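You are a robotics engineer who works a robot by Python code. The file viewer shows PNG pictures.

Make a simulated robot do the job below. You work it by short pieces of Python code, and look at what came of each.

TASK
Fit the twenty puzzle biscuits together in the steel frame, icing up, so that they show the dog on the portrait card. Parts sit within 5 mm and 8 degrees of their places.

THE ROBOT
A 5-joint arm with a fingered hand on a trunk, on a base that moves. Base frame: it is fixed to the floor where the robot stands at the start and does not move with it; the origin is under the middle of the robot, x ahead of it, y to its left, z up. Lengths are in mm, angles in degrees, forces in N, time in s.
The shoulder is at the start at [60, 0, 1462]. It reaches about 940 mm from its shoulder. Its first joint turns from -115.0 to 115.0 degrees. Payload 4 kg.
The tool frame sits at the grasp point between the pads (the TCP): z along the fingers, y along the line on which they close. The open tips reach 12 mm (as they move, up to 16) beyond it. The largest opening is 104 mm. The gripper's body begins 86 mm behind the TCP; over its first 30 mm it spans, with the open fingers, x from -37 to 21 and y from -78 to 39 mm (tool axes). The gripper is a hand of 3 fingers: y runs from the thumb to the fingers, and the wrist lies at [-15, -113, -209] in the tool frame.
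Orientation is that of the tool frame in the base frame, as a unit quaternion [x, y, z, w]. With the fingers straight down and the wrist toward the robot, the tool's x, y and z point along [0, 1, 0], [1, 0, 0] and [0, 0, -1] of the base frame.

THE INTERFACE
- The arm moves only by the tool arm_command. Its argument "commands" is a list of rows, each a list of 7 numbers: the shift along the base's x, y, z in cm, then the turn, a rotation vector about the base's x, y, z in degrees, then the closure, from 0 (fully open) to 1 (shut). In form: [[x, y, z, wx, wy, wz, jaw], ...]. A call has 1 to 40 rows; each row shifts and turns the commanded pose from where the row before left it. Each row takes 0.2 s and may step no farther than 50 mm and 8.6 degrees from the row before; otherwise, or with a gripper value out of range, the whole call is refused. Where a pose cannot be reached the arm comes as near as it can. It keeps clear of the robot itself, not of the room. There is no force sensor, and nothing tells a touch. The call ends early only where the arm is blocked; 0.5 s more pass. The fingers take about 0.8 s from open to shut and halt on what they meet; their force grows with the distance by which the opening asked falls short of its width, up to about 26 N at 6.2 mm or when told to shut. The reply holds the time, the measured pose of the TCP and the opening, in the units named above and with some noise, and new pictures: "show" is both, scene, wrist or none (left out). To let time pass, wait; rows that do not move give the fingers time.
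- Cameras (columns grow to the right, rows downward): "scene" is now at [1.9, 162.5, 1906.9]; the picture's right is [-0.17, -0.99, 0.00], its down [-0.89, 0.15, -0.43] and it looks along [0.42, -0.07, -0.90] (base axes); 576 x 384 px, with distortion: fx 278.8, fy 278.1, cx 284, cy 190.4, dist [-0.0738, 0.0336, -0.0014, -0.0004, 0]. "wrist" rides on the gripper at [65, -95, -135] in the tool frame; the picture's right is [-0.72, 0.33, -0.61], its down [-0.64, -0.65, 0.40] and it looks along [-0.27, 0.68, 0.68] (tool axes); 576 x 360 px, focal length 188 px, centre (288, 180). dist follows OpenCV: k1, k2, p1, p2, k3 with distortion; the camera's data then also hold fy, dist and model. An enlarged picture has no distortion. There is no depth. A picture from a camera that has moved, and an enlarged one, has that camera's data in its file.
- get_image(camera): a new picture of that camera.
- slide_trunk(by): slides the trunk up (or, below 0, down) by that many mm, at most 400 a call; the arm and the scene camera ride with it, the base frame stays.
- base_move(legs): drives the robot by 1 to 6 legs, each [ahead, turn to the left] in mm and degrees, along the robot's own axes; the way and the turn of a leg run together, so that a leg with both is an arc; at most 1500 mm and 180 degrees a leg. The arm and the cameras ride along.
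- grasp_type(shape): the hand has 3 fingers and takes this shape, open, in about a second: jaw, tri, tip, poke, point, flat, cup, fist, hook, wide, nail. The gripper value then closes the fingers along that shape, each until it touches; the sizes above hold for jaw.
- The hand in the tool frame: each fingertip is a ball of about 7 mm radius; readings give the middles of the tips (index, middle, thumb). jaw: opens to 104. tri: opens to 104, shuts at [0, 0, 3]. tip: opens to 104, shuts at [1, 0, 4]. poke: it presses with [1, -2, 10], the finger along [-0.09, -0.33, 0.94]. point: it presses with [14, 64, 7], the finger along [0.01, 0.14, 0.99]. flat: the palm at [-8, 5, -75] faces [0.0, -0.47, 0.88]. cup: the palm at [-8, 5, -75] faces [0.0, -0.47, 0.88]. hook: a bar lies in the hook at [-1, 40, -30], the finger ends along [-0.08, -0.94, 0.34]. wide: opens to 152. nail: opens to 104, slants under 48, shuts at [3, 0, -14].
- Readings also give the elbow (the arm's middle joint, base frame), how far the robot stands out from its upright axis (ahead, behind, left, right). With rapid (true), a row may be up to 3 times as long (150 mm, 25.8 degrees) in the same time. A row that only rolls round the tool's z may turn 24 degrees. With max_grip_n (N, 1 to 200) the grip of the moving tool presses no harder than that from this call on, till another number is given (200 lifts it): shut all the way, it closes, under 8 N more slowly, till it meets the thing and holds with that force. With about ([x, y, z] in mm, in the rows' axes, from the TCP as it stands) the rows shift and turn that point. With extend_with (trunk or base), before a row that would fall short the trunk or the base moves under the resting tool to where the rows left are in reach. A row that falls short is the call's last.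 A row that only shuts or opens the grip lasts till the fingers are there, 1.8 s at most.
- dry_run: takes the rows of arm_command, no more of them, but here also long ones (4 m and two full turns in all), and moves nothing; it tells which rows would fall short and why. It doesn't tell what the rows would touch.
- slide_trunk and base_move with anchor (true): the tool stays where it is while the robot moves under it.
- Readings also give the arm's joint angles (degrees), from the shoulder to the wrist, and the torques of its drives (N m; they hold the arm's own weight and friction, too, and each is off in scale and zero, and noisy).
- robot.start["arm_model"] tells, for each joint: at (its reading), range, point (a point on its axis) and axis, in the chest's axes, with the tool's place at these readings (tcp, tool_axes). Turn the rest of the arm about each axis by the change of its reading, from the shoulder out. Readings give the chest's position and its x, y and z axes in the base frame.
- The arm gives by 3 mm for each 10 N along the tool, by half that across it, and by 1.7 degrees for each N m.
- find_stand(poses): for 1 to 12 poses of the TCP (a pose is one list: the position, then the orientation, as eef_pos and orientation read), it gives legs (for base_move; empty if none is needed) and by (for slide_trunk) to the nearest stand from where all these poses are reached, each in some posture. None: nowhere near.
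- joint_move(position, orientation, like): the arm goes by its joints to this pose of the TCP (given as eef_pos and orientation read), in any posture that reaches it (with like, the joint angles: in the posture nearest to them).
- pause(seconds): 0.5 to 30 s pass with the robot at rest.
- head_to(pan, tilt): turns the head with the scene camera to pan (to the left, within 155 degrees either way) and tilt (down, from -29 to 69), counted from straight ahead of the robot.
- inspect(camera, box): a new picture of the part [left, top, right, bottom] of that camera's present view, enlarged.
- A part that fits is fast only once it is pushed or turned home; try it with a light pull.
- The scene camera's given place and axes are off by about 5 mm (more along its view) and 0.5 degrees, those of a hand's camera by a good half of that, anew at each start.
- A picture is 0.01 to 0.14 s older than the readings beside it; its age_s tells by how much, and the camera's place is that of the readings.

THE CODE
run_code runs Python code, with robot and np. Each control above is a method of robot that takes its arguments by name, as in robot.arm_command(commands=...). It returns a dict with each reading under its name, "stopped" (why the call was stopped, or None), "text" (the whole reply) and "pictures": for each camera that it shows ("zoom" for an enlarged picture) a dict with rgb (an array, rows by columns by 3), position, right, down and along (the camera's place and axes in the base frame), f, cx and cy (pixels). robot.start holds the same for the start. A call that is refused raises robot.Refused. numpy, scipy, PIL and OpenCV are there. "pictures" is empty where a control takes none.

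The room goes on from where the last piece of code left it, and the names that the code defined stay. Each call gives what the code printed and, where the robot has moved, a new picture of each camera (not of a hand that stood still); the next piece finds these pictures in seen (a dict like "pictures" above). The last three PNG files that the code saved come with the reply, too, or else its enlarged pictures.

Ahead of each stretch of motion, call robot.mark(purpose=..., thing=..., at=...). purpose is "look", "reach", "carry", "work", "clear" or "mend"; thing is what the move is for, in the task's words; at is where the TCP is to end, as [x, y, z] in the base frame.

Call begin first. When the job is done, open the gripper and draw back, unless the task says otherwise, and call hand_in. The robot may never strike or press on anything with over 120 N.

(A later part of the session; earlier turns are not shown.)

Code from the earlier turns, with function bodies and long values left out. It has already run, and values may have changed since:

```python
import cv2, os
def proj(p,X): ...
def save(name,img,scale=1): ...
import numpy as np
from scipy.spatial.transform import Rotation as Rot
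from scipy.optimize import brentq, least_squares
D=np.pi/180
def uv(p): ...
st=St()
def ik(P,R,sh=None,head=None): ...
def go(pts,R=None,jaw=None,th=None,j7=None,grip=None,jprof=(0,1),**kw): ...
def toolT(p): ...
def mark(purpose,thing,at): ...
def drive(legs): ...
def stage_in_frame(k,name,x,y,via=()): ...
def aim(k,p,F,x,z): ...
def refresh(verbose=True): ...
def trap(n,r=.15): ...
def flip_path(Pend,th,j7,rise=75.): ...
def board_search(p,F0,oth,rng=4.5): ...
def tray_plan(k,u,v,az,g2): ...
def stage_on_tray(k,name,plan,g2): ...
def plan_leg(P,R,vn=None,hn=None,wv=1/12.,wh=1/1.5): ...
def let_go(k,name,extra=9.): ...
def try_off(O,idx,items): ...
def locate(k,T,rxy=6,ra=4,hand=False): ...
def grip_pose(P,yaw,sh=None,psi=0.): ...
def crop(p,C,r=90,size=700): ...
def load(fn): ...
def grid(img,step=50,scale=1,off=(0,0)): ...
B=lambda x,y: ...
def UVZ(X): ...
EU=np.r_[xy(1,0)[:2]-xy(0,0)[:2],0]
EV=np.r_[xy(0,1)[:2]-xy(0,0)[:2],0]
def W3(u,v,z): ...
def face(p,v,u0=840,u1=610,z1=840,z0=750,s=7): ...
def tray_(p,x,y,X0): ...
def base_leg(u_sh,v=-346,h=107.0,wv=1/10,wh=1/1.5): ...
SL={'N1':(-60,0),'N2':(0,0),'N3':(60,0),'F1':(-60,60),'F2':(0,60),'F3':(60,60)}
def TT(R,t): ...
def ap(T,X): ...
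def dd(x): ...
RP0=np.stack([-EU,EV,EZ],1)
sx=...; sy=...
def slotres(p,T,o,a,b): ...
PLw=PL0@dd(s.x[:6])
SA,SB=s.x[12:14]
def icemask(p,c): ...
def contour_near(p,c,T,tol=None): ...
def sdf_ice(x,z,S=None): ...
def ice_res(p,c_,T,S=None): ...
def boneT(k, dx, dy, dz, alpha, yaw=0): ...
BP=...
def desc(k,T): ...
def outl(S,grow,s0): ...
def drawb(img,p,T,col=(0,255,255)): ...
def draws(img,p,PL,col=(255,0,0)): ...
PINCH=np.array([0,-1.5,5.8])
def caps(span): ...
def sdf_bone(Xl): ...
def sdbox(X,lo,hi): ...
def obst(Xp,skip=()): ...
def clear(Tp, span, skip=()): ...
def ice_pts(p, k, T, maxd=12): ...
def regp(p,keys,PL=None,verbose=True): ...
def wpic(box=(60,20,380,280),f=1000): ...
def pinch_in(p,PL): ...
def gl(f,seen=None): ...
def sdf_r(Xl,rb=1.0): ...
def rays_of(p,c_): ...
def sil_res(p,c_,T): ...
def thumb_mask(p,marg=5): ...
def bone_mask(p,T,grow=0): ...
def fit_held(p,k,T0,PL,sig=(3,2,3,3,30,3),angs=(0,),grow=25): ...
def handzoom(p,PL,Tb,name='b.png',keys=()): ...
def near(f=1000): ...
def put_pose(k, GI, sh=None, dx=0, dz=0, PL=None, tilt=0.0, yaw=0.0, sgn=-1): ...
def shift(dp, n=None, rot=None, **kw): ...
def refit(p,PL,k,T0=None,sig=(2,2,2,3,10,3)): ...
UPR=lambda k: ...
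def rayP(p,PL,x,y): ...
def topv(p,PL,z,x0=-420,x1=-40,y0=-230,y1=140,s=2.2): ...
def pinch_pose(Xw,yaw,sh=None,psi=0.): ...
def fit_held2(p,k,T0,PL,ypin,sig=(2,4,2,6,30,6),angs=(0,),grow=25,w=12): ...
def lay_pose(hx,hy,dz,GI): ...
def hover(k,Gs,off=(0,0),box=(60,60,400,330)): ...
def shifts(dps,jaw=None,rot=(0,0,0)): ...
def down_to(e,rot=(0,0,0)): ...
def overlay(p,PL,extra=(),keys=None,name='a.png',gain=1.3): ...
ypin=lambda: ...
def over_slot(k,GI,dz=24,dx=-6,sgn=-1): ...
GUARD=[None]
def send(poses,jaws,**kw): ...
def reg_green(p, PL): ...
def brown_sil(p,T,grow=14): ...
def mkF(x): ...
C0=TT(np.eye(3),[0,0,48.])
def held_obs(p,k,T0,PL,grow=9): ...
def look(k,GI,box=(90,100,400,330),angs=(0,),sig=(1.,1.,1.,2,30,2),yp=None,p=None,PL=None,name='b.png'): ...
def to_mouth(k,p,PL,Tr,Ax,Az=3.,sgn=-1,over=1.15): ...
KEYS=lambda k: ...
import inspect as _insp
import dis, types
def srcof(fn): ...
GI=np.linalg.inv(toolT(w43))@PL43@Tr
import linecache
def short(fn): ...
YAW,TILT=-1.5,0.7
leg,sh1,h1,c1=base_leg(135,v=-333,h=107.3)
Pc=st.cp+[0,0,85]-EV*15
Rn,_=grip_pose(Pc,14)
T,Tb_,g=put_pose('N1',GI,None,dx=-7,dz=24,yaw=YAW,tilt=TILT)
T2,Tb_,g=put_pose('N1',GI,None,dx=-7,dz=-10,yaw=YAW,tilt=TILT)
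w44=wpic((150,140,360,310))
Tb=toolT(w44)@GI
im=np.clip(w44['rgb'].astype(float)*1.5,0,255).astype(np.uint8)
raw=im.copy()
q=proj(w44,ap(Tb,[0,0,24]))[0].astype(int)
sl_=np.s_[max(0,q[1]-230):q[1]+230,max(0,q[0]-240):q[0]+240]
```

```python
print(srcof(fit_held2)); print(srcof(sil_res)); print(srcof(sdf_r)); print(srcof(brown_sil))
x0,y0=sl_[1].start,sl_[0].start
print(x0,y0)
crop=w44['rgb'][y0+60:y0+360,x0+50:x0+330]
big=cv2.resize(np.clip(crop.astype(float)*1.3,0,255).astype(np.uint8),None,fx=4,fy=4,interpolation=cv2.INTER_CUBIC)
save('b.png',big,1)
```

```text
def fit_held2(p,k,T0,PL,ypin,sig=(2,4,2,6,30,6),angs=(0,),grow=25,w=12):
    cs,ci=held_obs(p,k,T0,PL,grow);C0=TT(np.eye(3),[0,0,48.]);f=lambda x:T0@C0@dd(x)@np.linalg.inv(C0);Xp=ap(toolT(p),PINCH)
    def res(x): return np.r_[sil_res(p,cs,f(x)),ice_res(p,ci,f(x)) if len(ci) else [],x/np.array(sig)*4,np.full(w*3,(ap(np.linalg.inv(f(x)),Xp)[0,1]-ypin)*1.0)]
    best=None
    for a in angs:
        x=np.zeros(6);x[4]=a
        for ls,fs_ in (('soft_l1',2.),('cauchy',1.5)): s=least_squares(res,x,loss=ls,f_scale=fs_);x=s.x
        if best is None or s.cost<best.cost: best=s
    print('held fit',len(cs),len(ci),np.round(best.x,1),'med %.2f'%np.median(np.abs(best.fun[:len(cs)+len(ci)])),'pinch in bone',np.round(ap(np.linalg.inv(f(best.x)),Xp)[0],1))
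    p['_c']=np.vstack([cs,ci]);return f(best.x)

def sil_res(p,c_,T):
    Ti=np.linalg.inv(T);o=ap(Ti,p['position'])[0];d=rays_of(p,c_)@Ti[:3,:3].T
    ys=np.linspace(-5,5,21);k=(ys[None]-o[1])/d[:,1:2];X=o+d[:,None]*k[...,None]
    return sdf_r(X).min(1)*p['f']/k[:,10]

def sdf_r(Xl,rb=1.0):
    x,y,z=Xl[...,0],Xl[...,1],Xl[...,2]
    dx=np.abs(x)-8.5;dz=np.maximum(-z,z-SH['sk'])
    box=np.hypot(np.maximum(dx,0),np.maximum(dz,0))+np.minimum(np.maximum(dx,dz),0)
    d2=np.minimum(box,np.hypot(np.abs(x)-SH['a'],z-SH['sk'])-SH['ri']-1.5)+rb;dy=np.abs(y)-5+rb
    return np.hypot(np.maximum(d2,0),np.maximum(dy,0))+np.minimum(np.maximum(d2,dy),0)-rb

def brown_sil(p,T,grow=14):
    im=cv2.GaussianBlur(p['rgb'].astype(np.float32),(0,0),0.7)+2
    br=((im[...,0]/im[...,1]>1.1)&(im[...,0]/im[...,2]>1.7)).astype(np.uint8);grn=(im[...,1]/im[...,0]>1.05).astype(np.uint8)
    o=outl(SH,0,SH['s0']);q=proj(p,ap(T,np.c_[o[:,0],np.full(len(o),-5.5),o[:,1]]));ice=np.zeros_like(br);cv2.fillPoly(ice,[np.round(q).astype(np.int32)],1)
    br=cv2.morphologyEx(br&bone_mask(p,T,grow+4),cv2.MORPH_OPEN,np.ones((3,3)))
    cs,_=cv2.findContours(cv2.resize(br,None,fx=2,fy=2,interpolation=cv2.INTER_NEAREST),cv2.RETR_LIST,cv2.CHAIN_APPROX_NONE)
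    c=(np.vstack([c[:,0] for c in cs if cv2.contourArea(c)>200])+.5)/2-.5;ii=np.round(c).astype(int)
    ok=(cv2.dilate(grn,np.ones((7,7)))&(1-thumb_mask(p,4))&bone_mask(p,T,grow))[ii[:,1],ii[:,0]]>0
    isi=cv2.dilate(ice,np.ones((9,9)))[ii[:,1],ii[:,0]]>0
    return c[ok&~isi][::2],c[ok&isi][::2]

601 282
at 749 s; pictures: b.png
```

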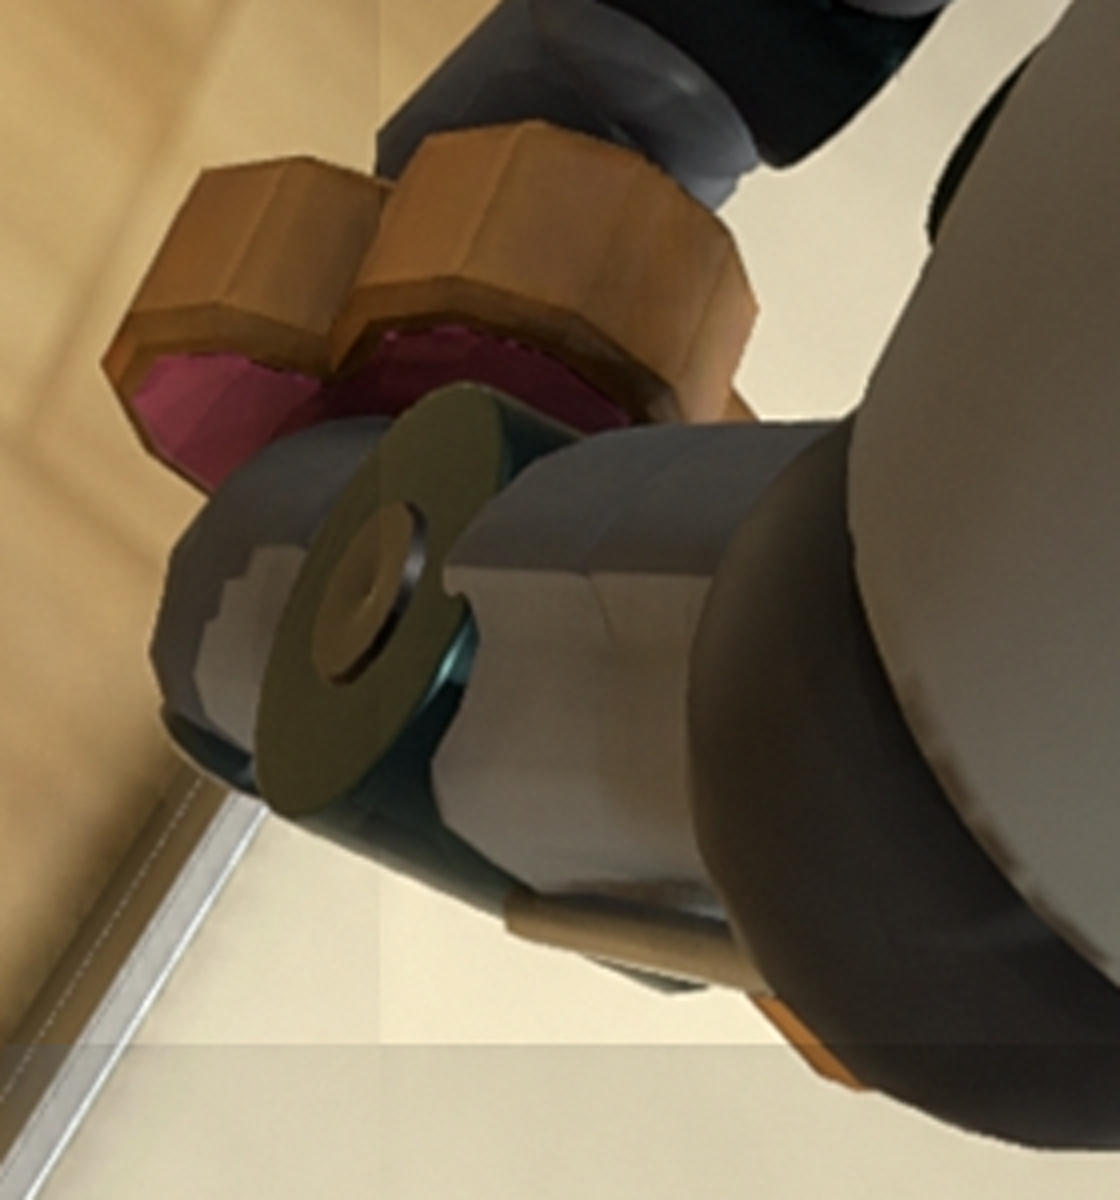

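```python
def seg(pts,n=4):
    pts=np.array(pts,float);return np.vstack([a+(b-a)*t for a,b in zip(pts[:-1],pts[1:]) for t in np.linspace(0,1,n,endpoint=False)]+[pts[-1]])
H=np.vstack([seg([(205,495),(148,453),(104,365),(203,170),(302,156),(345,170)]),seg([(425,136),(540,121),(645,155),(722,222),(758,307),(735,380)])])
Fo=np.vstack([seg([(748,997),(821,1077),(865,1091)],8),seg([(733,388),(757,420)],4)])
tp=lambda c:(c+.5)/4-.5+[x0+50,y0+60]
CS=tp(np.vstack([H,Fo]));wt=np.r_[np.full(len(H),0.5),np.ones(len(Fo))]
T0=toolT(w44)@GI;Xp=ap(toolT(w44),PINCH)
f=lambda x:T0@C0@dd(x)@np.linalg.inv(C0)
for a in (0,5):
    s=least_squares(lambda x:np.r_[sil_res(w44,CS,f(x))*wt,x/np.array([1,1,1,5,10,2.5])*2,(ap(np.linalg.inv(f(x)),Xp)[0,1]+0.9)*3],np.r_[0,0,0,0,a,0.],loss='soft_l1',f_scale=1.5)
    Tb=f(s.x);print(np.round(s.x,1),np.round(np.median(np.abs(s.fun)),2),np.round(ap(np.linalg.inv(Tb),Xp)[0],1))
G2=np.linalg.inv(toolT(w44))@Tb;print('bone normal in tool',np.round(G2[:3,1],3),'before',np.round(GI[:3,1],3),'tips line',np.round((st.tips[0]-st.tips[2])/23.1,3))
im=raw.copy();drawb(im,w44,Tb,(255,0,255))
for c in CS: im[int(round(c[1])),int(round(c[0]))]=(0,255,0)
save('b.png',np.hstack([raw[sl_],im[sl_]]),1.9)
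for us in (165,135,120):
    sh1,h1=(None,None) if us==165 else base_leg(us,v=-336,h=108.9)[1:3]
    for yw,tl in ((0,0),(-1.5,.7)):
        T,Tb_,g=put_pose('N1',G2,sh1,dx=-7,dz=-10,yaw=yw,tilt=tl);print(us,yw,tl,round(g,1),ik(T[:3,3],T[:3,:3],sh1,h1)['d'],clear(np.linalg.inv(PLw)@T,23))
```

```text
[ 0.7 -0.8 -0.  -2.7  1.8  0.7] 0.35 [-0.3 -0.6 50.6]
[ 0.7 -0.8 -0.  -2.6  1.9  0.7] 0.35 [-0.3 -0.6 50.6]
bone normal in tool [0.019 1.    0.02 ] before [ 0.059  0.998 -0.005] tips line [0.022 1.    0.03 ]
165 0 0 -26.1 655 {'N2': (23.2, 'palm'), 'F1': (18.4, 'idx')}
165 -1.5 0.7 -22.5 645 {'N2': (19.2, 'palm'), 'F1': (19.4, 'idx')}
135 0 0 -23.1 669 {'N2': (20.2, 'palm'), 'F1': (18.0, 'idx')}
135 -1.5 0.7 -19.2 659 {'N2': (15.3, 'palm'), 'F1': (19.5, 'idx')}
120 0 0 -21.6 676 {'N2': (18.8, 'palm'), 'F1': (18.0, 'idx')}
120 -1.5 0.7 -17.5 665 {'N2': (13.1, 'palm'), 'F2': (24.4, 'mid'), 'F1': (19.7, 'idx')}
at 749 s; pictures: b.png
```

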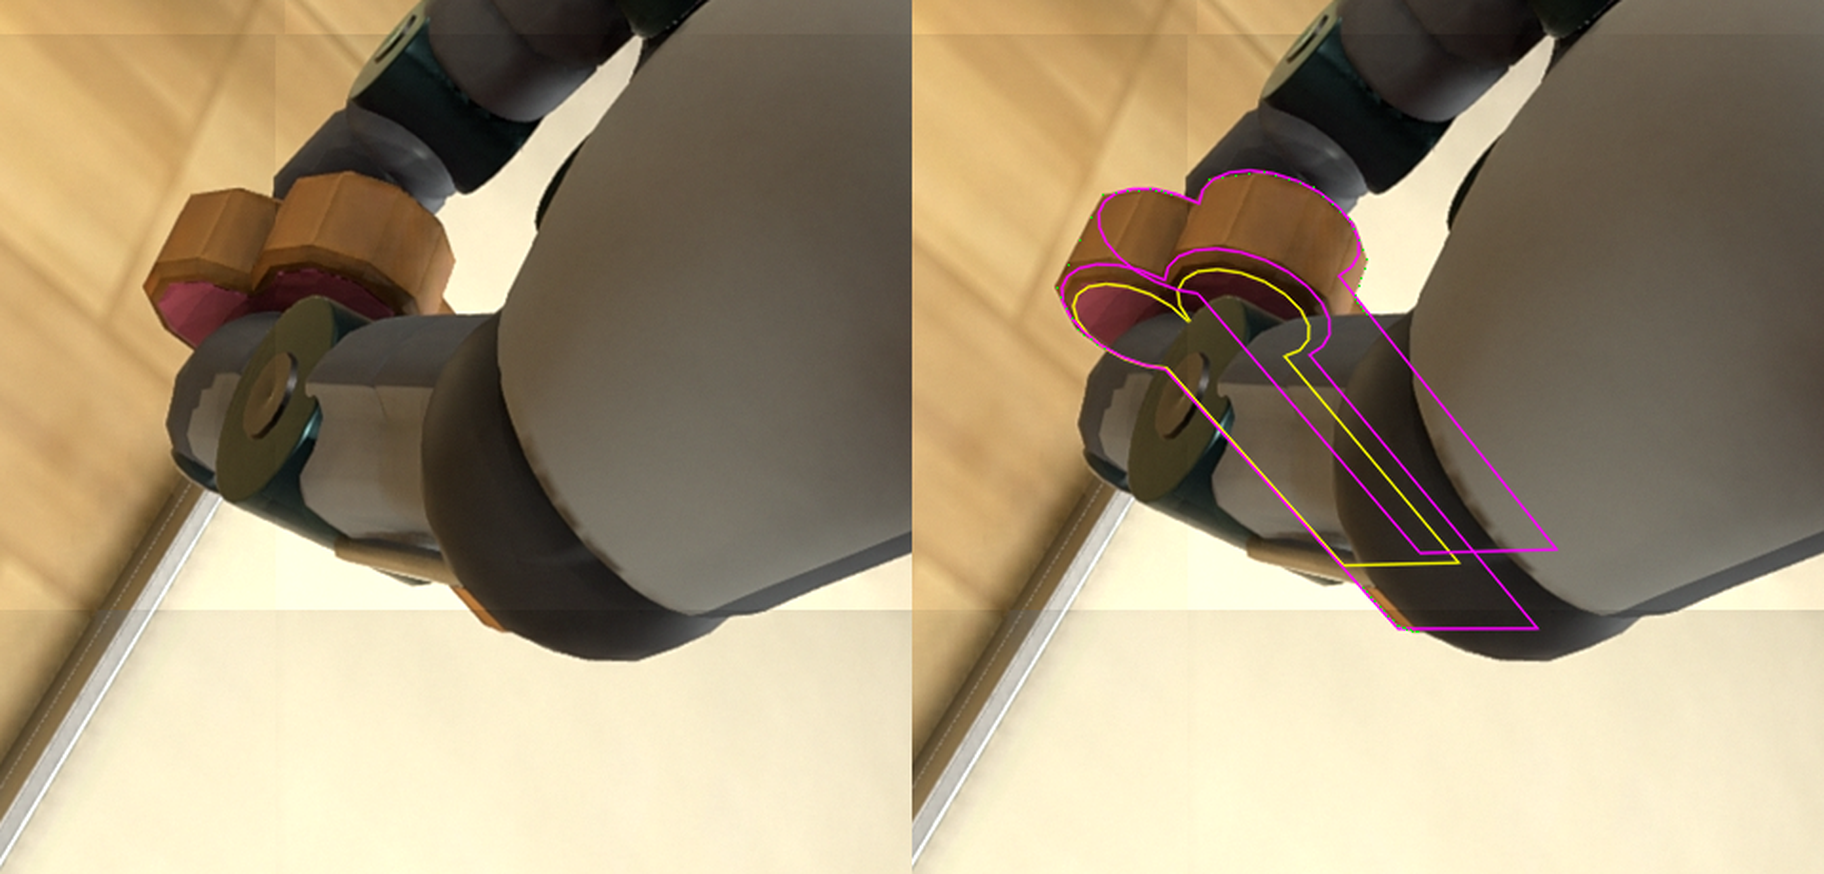

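```python
GI=G2.copy();G_N1=G2.copy()
pp_=lambda dx,dz:put_pose('N1',GI,None,dx=dx,dz=dz,yaw=YAW,tilt=TILT)[0]
T=pp_(-7,24);P=T[:3,3];u_=uv(P)[0];print(UVZ(P))
GUARD[0]=10
go([W3(250,215,905),W3(u_-170,245,914),P+[0,0,68]-EU*20],R=pp_(13,92)[:3,:3],vmax=40.)
go([P+[0,0,34]-EU*2,P],R=T[:3,:3],vmax=22.)
GUARD[0]=None
def show(k,GI,p=None,PL=None,box=(90,90,400,340)):
    if p is None: p=wpic(box);PL=regp(p,KEYS(k))
    Tb=toolT(p)@GI;Tr=np.linalg.inv(PL)@Tb;desc(k,Tr)
    c=ap(Tr,[[-8.5,0,0],[8.5,0,0]])-np.r_[SL[k],0];pin=pinch_in(p,PL)[:3,3]-np.r_[SL[k],0]
    print('corners',np.round(c,1).tolist(),'pinch',np.round(pin,1))
    im=np.clip(p['rgb'].astype(float)*1.3,0,255).astype(np.uint8);raw=im.copy();draws(im,p,PL);drawb(im,p,Tb,(255,0,255))
    q=proj(p,ap(Tb,[0,0,20]))[0].astype(int);sl_=np.s_[max(0,q[1]-230):q[1]+250,max(0,q[0]-220):q[0]+260]
    save('b.png',np.hstack([raw[sl_],im[sl_]]),1.9);overlay(p,PL,[Tb],KEYS(k),gain=1.1)
    return p,PL,Tr
w45,PL45,Tr=show('N1',GI);print(st.tips.tolist())
```

```text
[762.6264845  263.13806776 842.57835674]
least clearance (99,)
least clearance (99,)
plate shift [-1.22  2.46  0.03  0.04  0.04  1.81] {'N2': 224, 'F1': 84} med 0.60
N1 foot [-0.  -3.2 26.5] head [-18.7  -0.9  75. ] incl -21.2 normal yaw -4.4 tilt -1.0
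corners [[-7.9, -2.7, 23.5], [7.9, -3.8, 29.6]] pinch [-18.5  -1.6  73.6]
[[0.7, 11.1, 3.7], [-7.8, -3.2, -48.8], [0.2, -12.0, 3.0]]
at 756 s; pictures: scene, wrist, b.png, a.png
```

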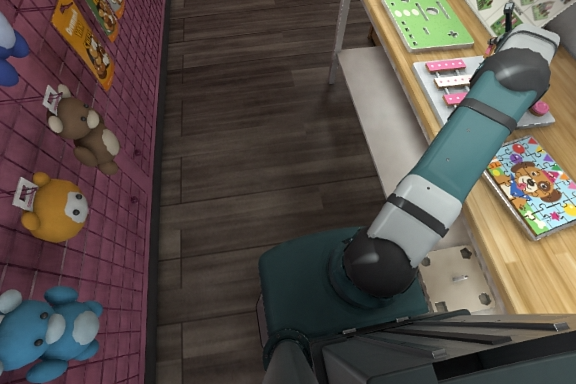

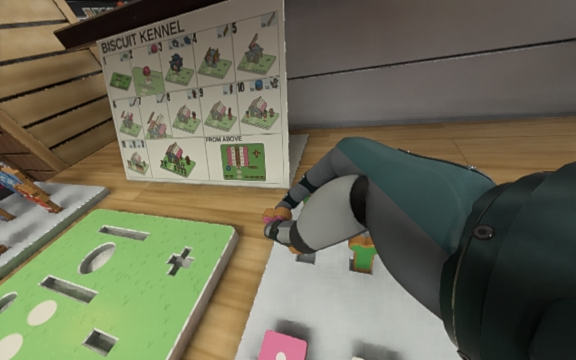

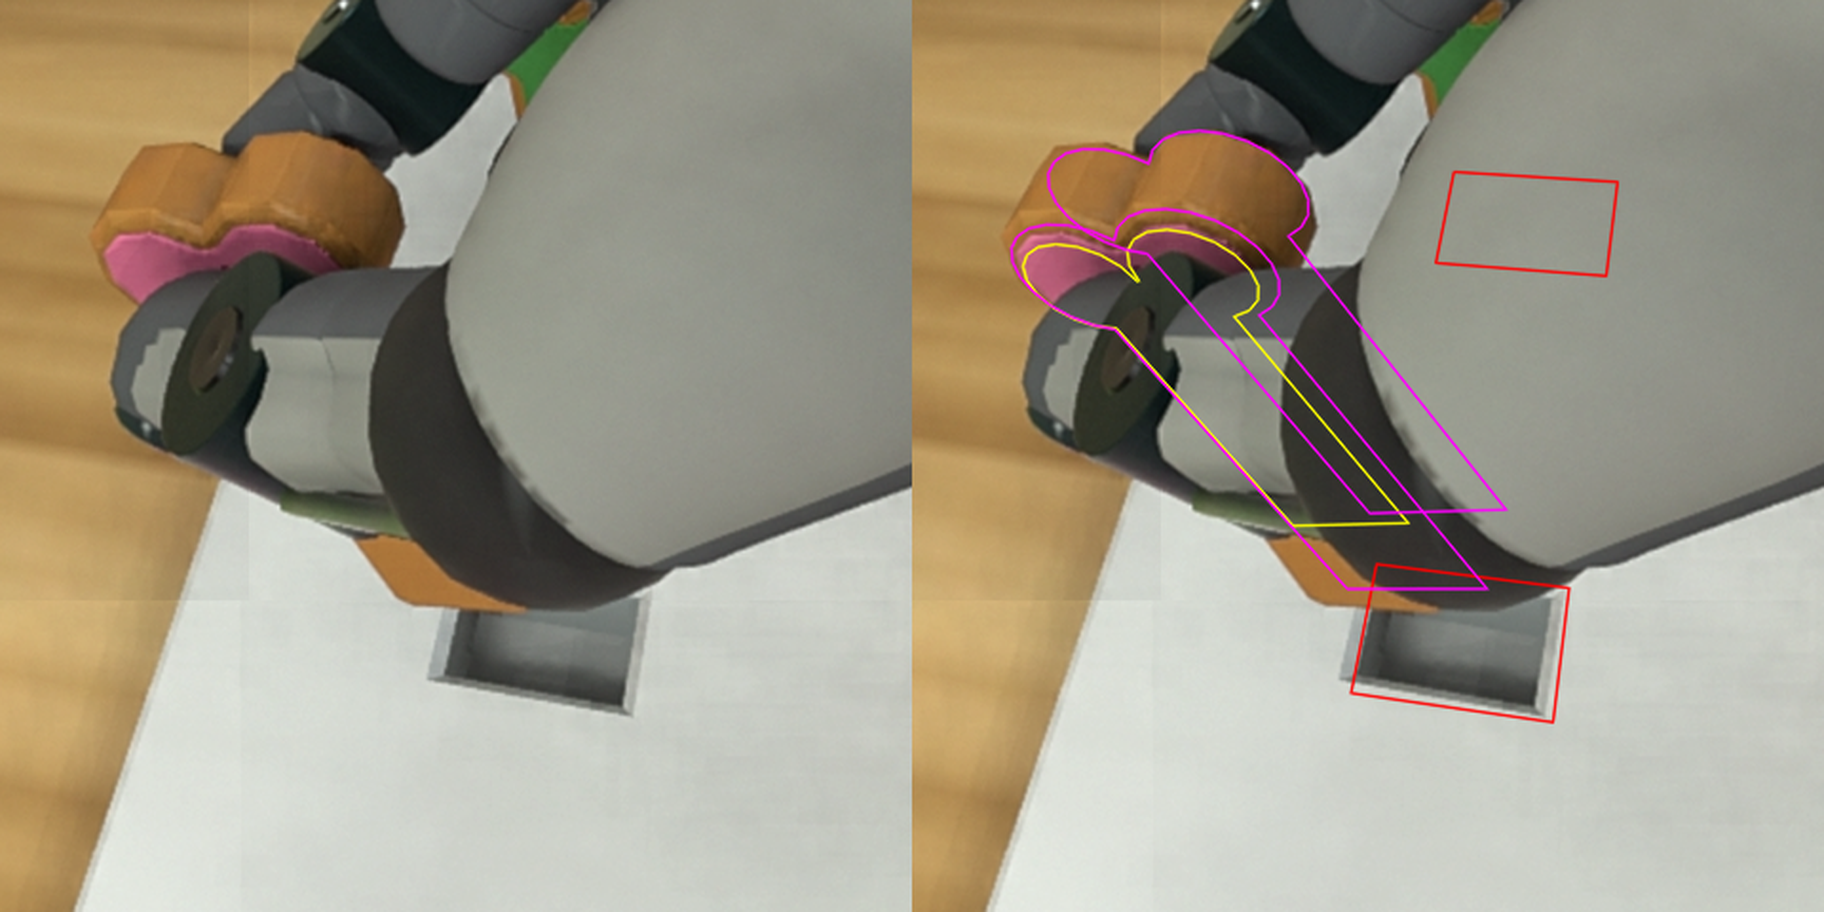

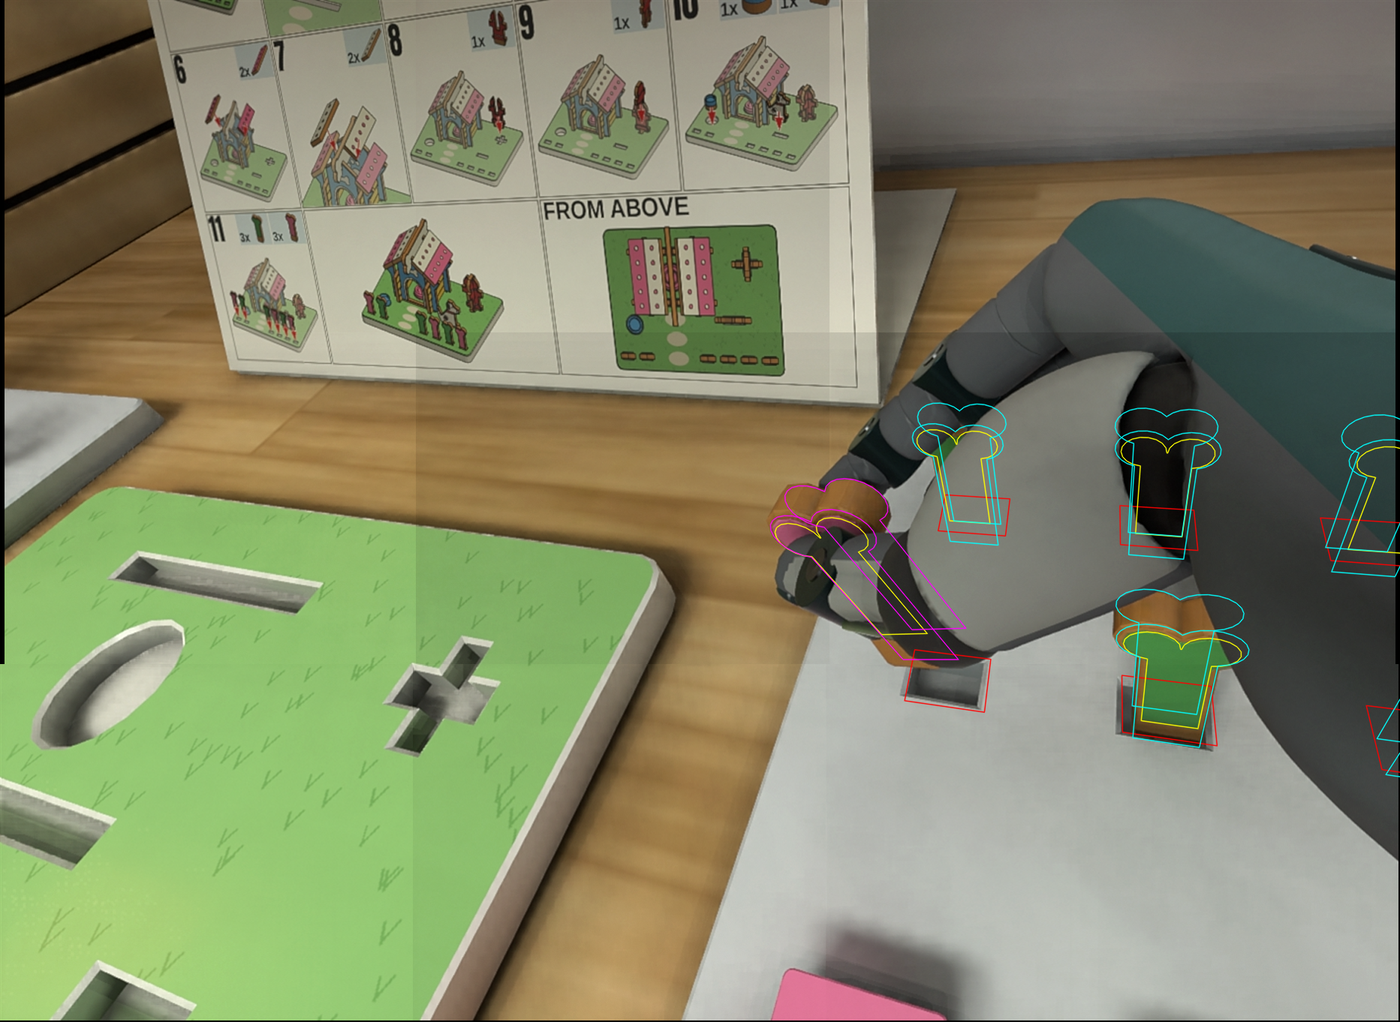

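```python
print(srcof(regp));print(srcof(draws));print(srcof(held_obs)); print(sx,sy)
p=w45;print(p['rgb'].shape)
q=proj(p,ap(PLw,[-30,0,0]))[0].astype(int);X0,Y0=q[0]-260,q[1]-130
crop=p['rgb'][Y0:Y0+220,X0:X0+470]
save('b.png',cv2.resize(np.clip(crop.astype(float)*1.15,0,255).astype(np.uint8),None,fx=4,fy=4,interpolation=cv2.INTER_CUBIC),1);print(X0,Y0)
```

```text
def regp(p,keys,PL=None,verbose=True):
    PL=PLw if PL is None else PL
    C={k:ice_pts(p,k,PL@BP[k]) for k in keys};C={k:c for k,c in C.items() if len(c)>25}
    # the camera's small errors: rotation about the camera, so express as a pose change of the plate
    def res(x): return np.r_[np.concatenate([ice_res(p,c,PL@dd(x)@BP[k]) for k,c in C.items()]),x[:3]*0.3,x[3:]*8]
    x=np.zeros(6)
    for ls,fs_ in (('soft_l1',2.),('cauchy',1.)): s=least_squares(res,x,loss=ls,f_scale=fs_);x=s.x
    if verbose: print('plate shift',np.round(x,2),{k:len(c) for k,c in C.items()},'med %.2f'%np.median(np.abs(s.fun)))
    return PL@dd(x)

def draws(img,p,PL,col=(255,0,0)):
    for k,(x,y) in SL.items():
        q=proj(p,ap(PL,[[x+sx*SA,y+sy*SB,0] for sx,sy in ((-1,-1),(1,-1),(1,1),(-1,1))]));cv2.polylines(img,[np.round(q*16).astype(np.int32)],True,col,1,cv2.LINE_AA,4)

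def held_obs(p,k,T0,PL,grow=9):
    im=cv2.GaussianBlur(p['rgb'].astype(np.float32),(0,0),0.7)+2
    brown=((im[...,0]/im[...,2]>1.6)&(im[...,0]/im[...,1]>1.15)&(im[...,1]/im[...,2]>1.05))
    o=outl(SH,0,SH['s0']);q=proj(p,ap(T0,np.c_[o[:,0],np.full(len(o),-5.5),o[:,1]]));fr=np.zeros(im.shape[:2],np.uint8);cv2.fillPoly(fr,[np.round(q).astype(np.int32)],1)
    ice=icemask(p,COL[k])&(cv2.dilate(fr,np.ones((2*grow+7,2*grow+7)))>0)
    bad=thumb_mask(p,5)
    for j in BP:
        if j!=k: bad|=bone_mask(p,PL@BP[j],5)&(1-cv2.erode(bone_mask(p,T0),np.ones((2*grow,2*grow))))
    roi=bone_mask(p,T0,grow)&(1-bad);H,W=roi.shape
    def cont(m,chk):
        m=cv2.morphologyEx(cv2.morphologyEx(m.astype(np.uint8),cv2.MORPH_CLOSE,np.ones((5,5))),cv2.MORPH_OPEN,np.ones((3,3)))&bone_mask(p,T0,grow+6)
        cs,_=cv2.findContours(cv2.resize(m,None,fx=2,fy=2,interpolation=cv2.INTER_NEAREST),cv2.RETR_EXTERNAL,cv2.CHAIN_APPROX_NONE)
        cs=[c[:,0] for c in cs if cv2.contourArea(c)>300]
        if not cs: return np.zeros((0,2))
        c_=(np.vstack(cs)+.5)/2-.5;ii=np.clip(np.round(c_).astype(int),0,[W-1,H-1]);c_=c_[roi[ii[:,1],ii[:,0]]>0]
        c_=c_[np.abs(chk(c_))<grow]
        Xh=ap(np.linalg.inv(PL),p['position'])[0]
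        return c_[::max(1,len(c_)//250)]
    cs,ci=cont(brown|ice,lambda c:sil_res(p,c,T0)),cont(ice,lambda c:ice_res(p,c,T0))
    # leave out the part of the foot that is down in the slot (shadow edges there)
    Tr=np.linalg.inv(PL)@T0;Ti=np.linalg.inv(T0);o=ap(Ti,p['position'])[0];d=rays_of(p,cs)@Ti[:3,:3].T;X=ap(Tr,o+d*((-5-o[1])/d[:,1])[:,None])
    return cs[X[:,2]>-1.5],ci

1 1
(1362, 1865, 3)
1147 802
at 756 s; pictures: b.png
```

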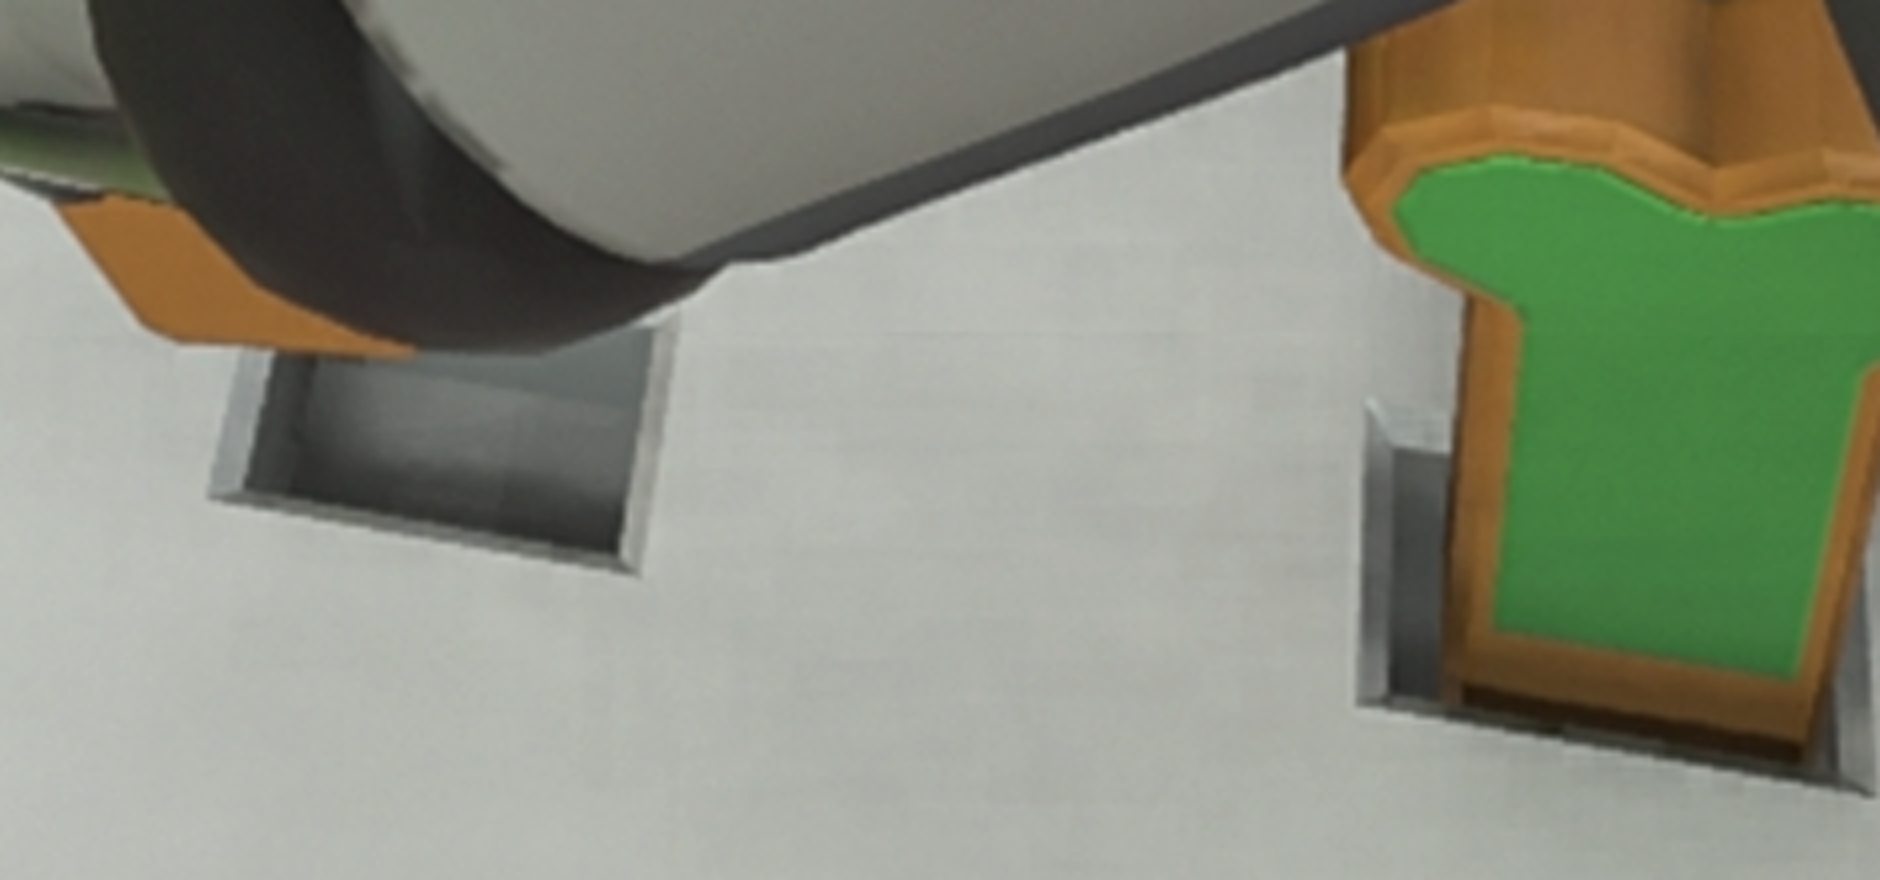

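```python
def regc(p,obs,PL=None):
    PL=PLw if PL is None else PL
    X=np.array([[SL[k][0]+a*SA,SL[k][1]+b*SB,0] for k,a,b,_ in obs]);c=np.array([o[3] for o in obs],float)
    s=least_squares(lambda x:np.r_[(proj(p,ap(PL@dd(x),X))-c).ravel(),x[:3]*0.3,x[3:]*4],np.zeros(6))
    print('plate',np.round(s.x,2),np.round(s.fun[:2*len(c)],1));return PL@dd(s.x)
tq=lambda c:(np.array(c)+.5)/4-.5+[X0,Y0]
PL45=regc(w45,[('N1',-1,-1,tq((207,497))),('N1',1,-1,tq((639,576))),('N2',-1,-1,tq((1357,704))),('N2',-1,1,tq((1369,397))),('N2',1,-1,tq((1876,796)))])
w45,PL45,Tr=look('N1',GI,p=w45,PL=PL45,angs=(0,5),yp=-0.7,sig=(.6,.6,.6,1.5,30,1.5))
G3=np.linalg.inv(toolT(w45))@PL45@Tr;print(np.round(G3[:3,1],3))
```

```text
plate [-2.31  1.01  0.88  0.03  0.03 -0.08] [ 0.5  0.5 -2.2 -0.6  1.9 -0.1  1.1  0.9 -1.3 -0.7]
held fit 274 326 [ 0.  -0.2  0.5 -2.4  4.2 -0. ] med 0.53 pinch in bone [-0.5 -0.5 50. ]
held fit 365 297 [ 0.1 -0.1  0.1 -0.1 -0.6 -0.2] med 0.46 pinch in bone [-0.6 -0.4 49.9]
held fit 361 332 [ 0.1 -0.3  0.6 -2.4 -1.2 -0.4] med 0.49 pinch in bone [-0.5 -0.4 49.9]
held fit 365 297 [ 0.1 -0.1  0.  -0.1 -0.1 -0. ] med 0.46 pinch in bone [-0.6 -0.4 49.9]
N1 foot [-1.9 -6.  25.4] head [-17.4  -2.2  74.8] incl -17.6 normal yaw -3.6 tilt -3.2
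corners [[-10.0, -5.6, 22.8], [6.2, -6.4, 27.9]] pinch [-17.3  -2.8  72.7]
[-0.023  0.999  0.03 ]
at 756 s; pictures: b.png, a.png
```

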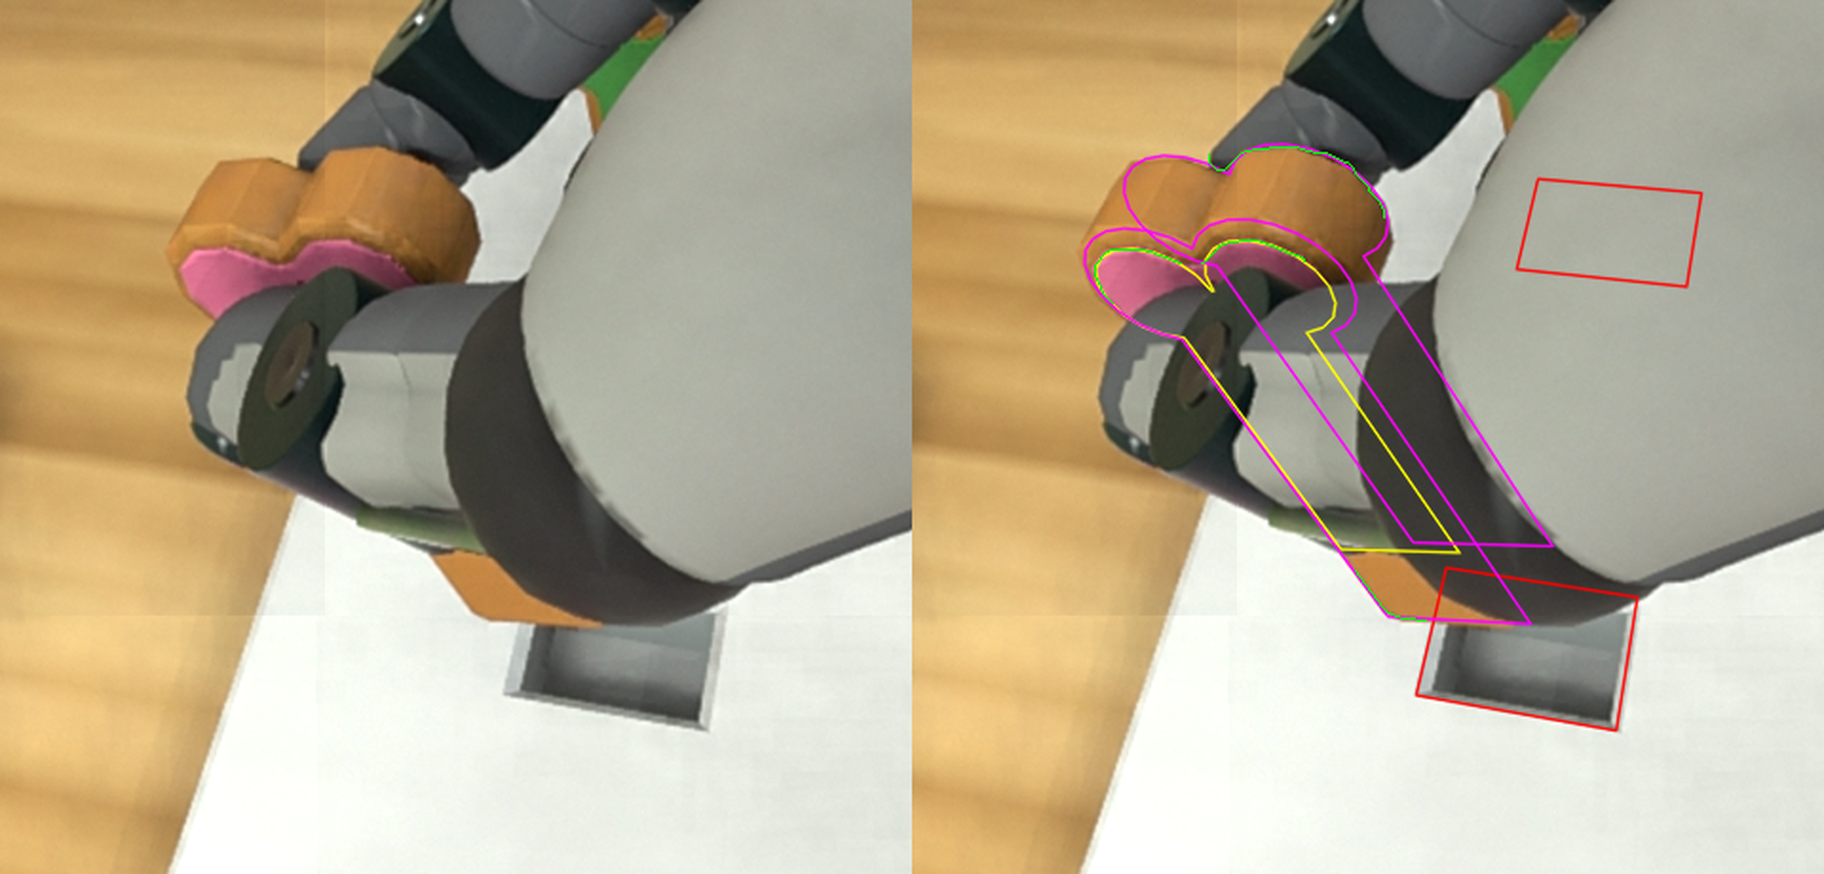

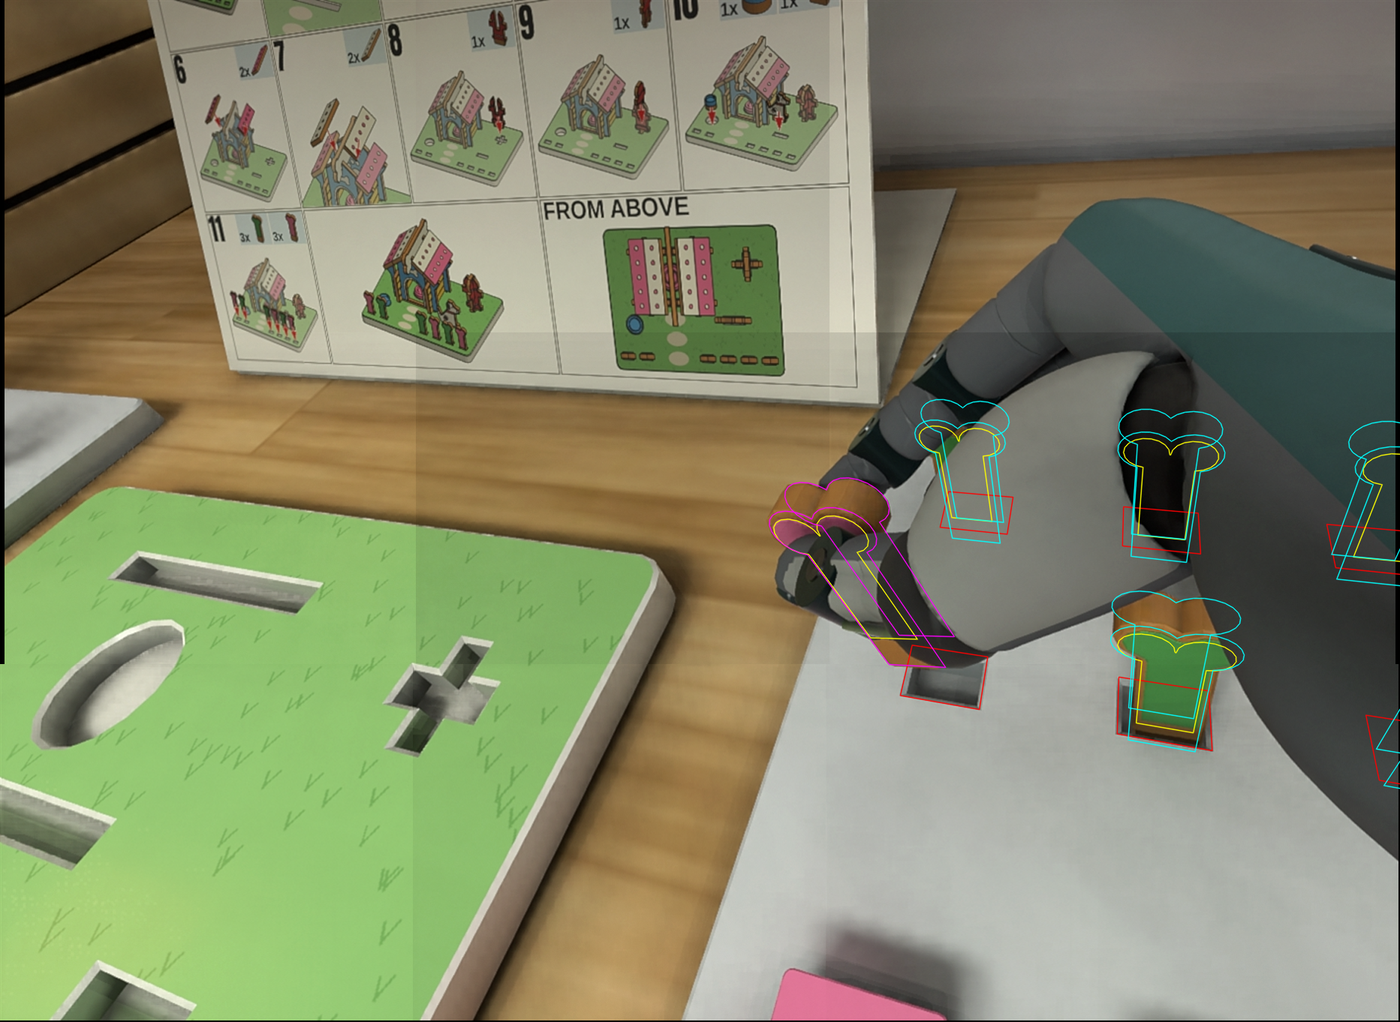

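```python
def to_mouth2(k,p,PL,Tr,Ax,Az=3.,sgn=-1,over=1.15,yaw=0,tilt=0,dry=False):
    GI_=np.linalg.inv(toolT(p))@PL@Tr
    T,Tb_,g=put_pose(k,GI_,None,dx=Ax,dz=Az,PL=PL,sgn=sgn,yaw=yaw,tilt=tilt);Tn=toolT(p)
    rv=Rot.from_matrix(T[:3,:3]@Tn[:3,:3].T).as_rotvec();dp=RP0.T@(ap(T,PINCH)[0]-ap(Tn,PINCH)[0]);print('gamma',round(g,1),'move',np.round(dp,1),'turn',np.round(RP0.T@rv/D,1),clear(np.linalg.inv(PL)@T,23))
    if not dry: down_to(-dp,rot=RP0.T@rv/D*[1,1,over])
    return GI_,g
_,g=to_mouth2('N1',w45,PL45,Tr,-8,3,yaw=-1.5,tilt=-0.8,dry=True)
assert abs(g)<24
GI,g=to_mouth2('N1',w45,PL45,Tr,-8,3,yaw=-1.5,tilt=-0.8)
w46=wpic((90,90,400,340));PL46=PL45
w46,PL46,Tr=look('N1',GI,p=w46,PL=PL46,angs=(0,),yp=-0.7,sig=(.6,.6,.6,1.5,30,1.5))
def slotzoom(p,name='c.png'):
    q=proj(p,ap(PLw,[-30,0,0]))[0].astype(int);X0,Y0=q[0]-290,q[1]-150
    crop=p['rgb'][Y0:Y0+240,X0:X0+470]
    save(name,cv2.resize(np.clip(crop.astype(float)*1.15,0,255).astype(np.uint8),None,fx=4,fy=4,interpolation=cv2.INTER_CUBIC),1);return X0,Y0
X0,Y0=slotzoom(w46)
```

```text
gamma -20.7 move [ -0.9   3.2 -20.2] turn [ 2.3 -3.3  2.3] {}
gamma -20.7 move [ -0.9   3.2 -20.2] turn [ 2.3 -3.3  2.3] {}
held fit 379 308 [ 0.1 -0.1  0.1 -0.3  0.1 -0.1] med 0.51 pinch in bone [-0.7 -0.3 49.9]
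held fit 370 298 [ 0. -0.  0.  0. -0. -0.] med 0.49 pinch in bone [-0.7 -0.3 49.8]
N1 foot [-0.9  0.7  7.9] head [-19.3   2.2  56.5] incl -20.8 normal yaw -1.8 tilt -1.1
corners [[-8.8, 0.8, 4.9], [7.1, 0.5, 10.9]] pinch [-19.2   1.8  54.2]
at 757 s; pictures: scene, wrist, b.png, a.png, c.png
```

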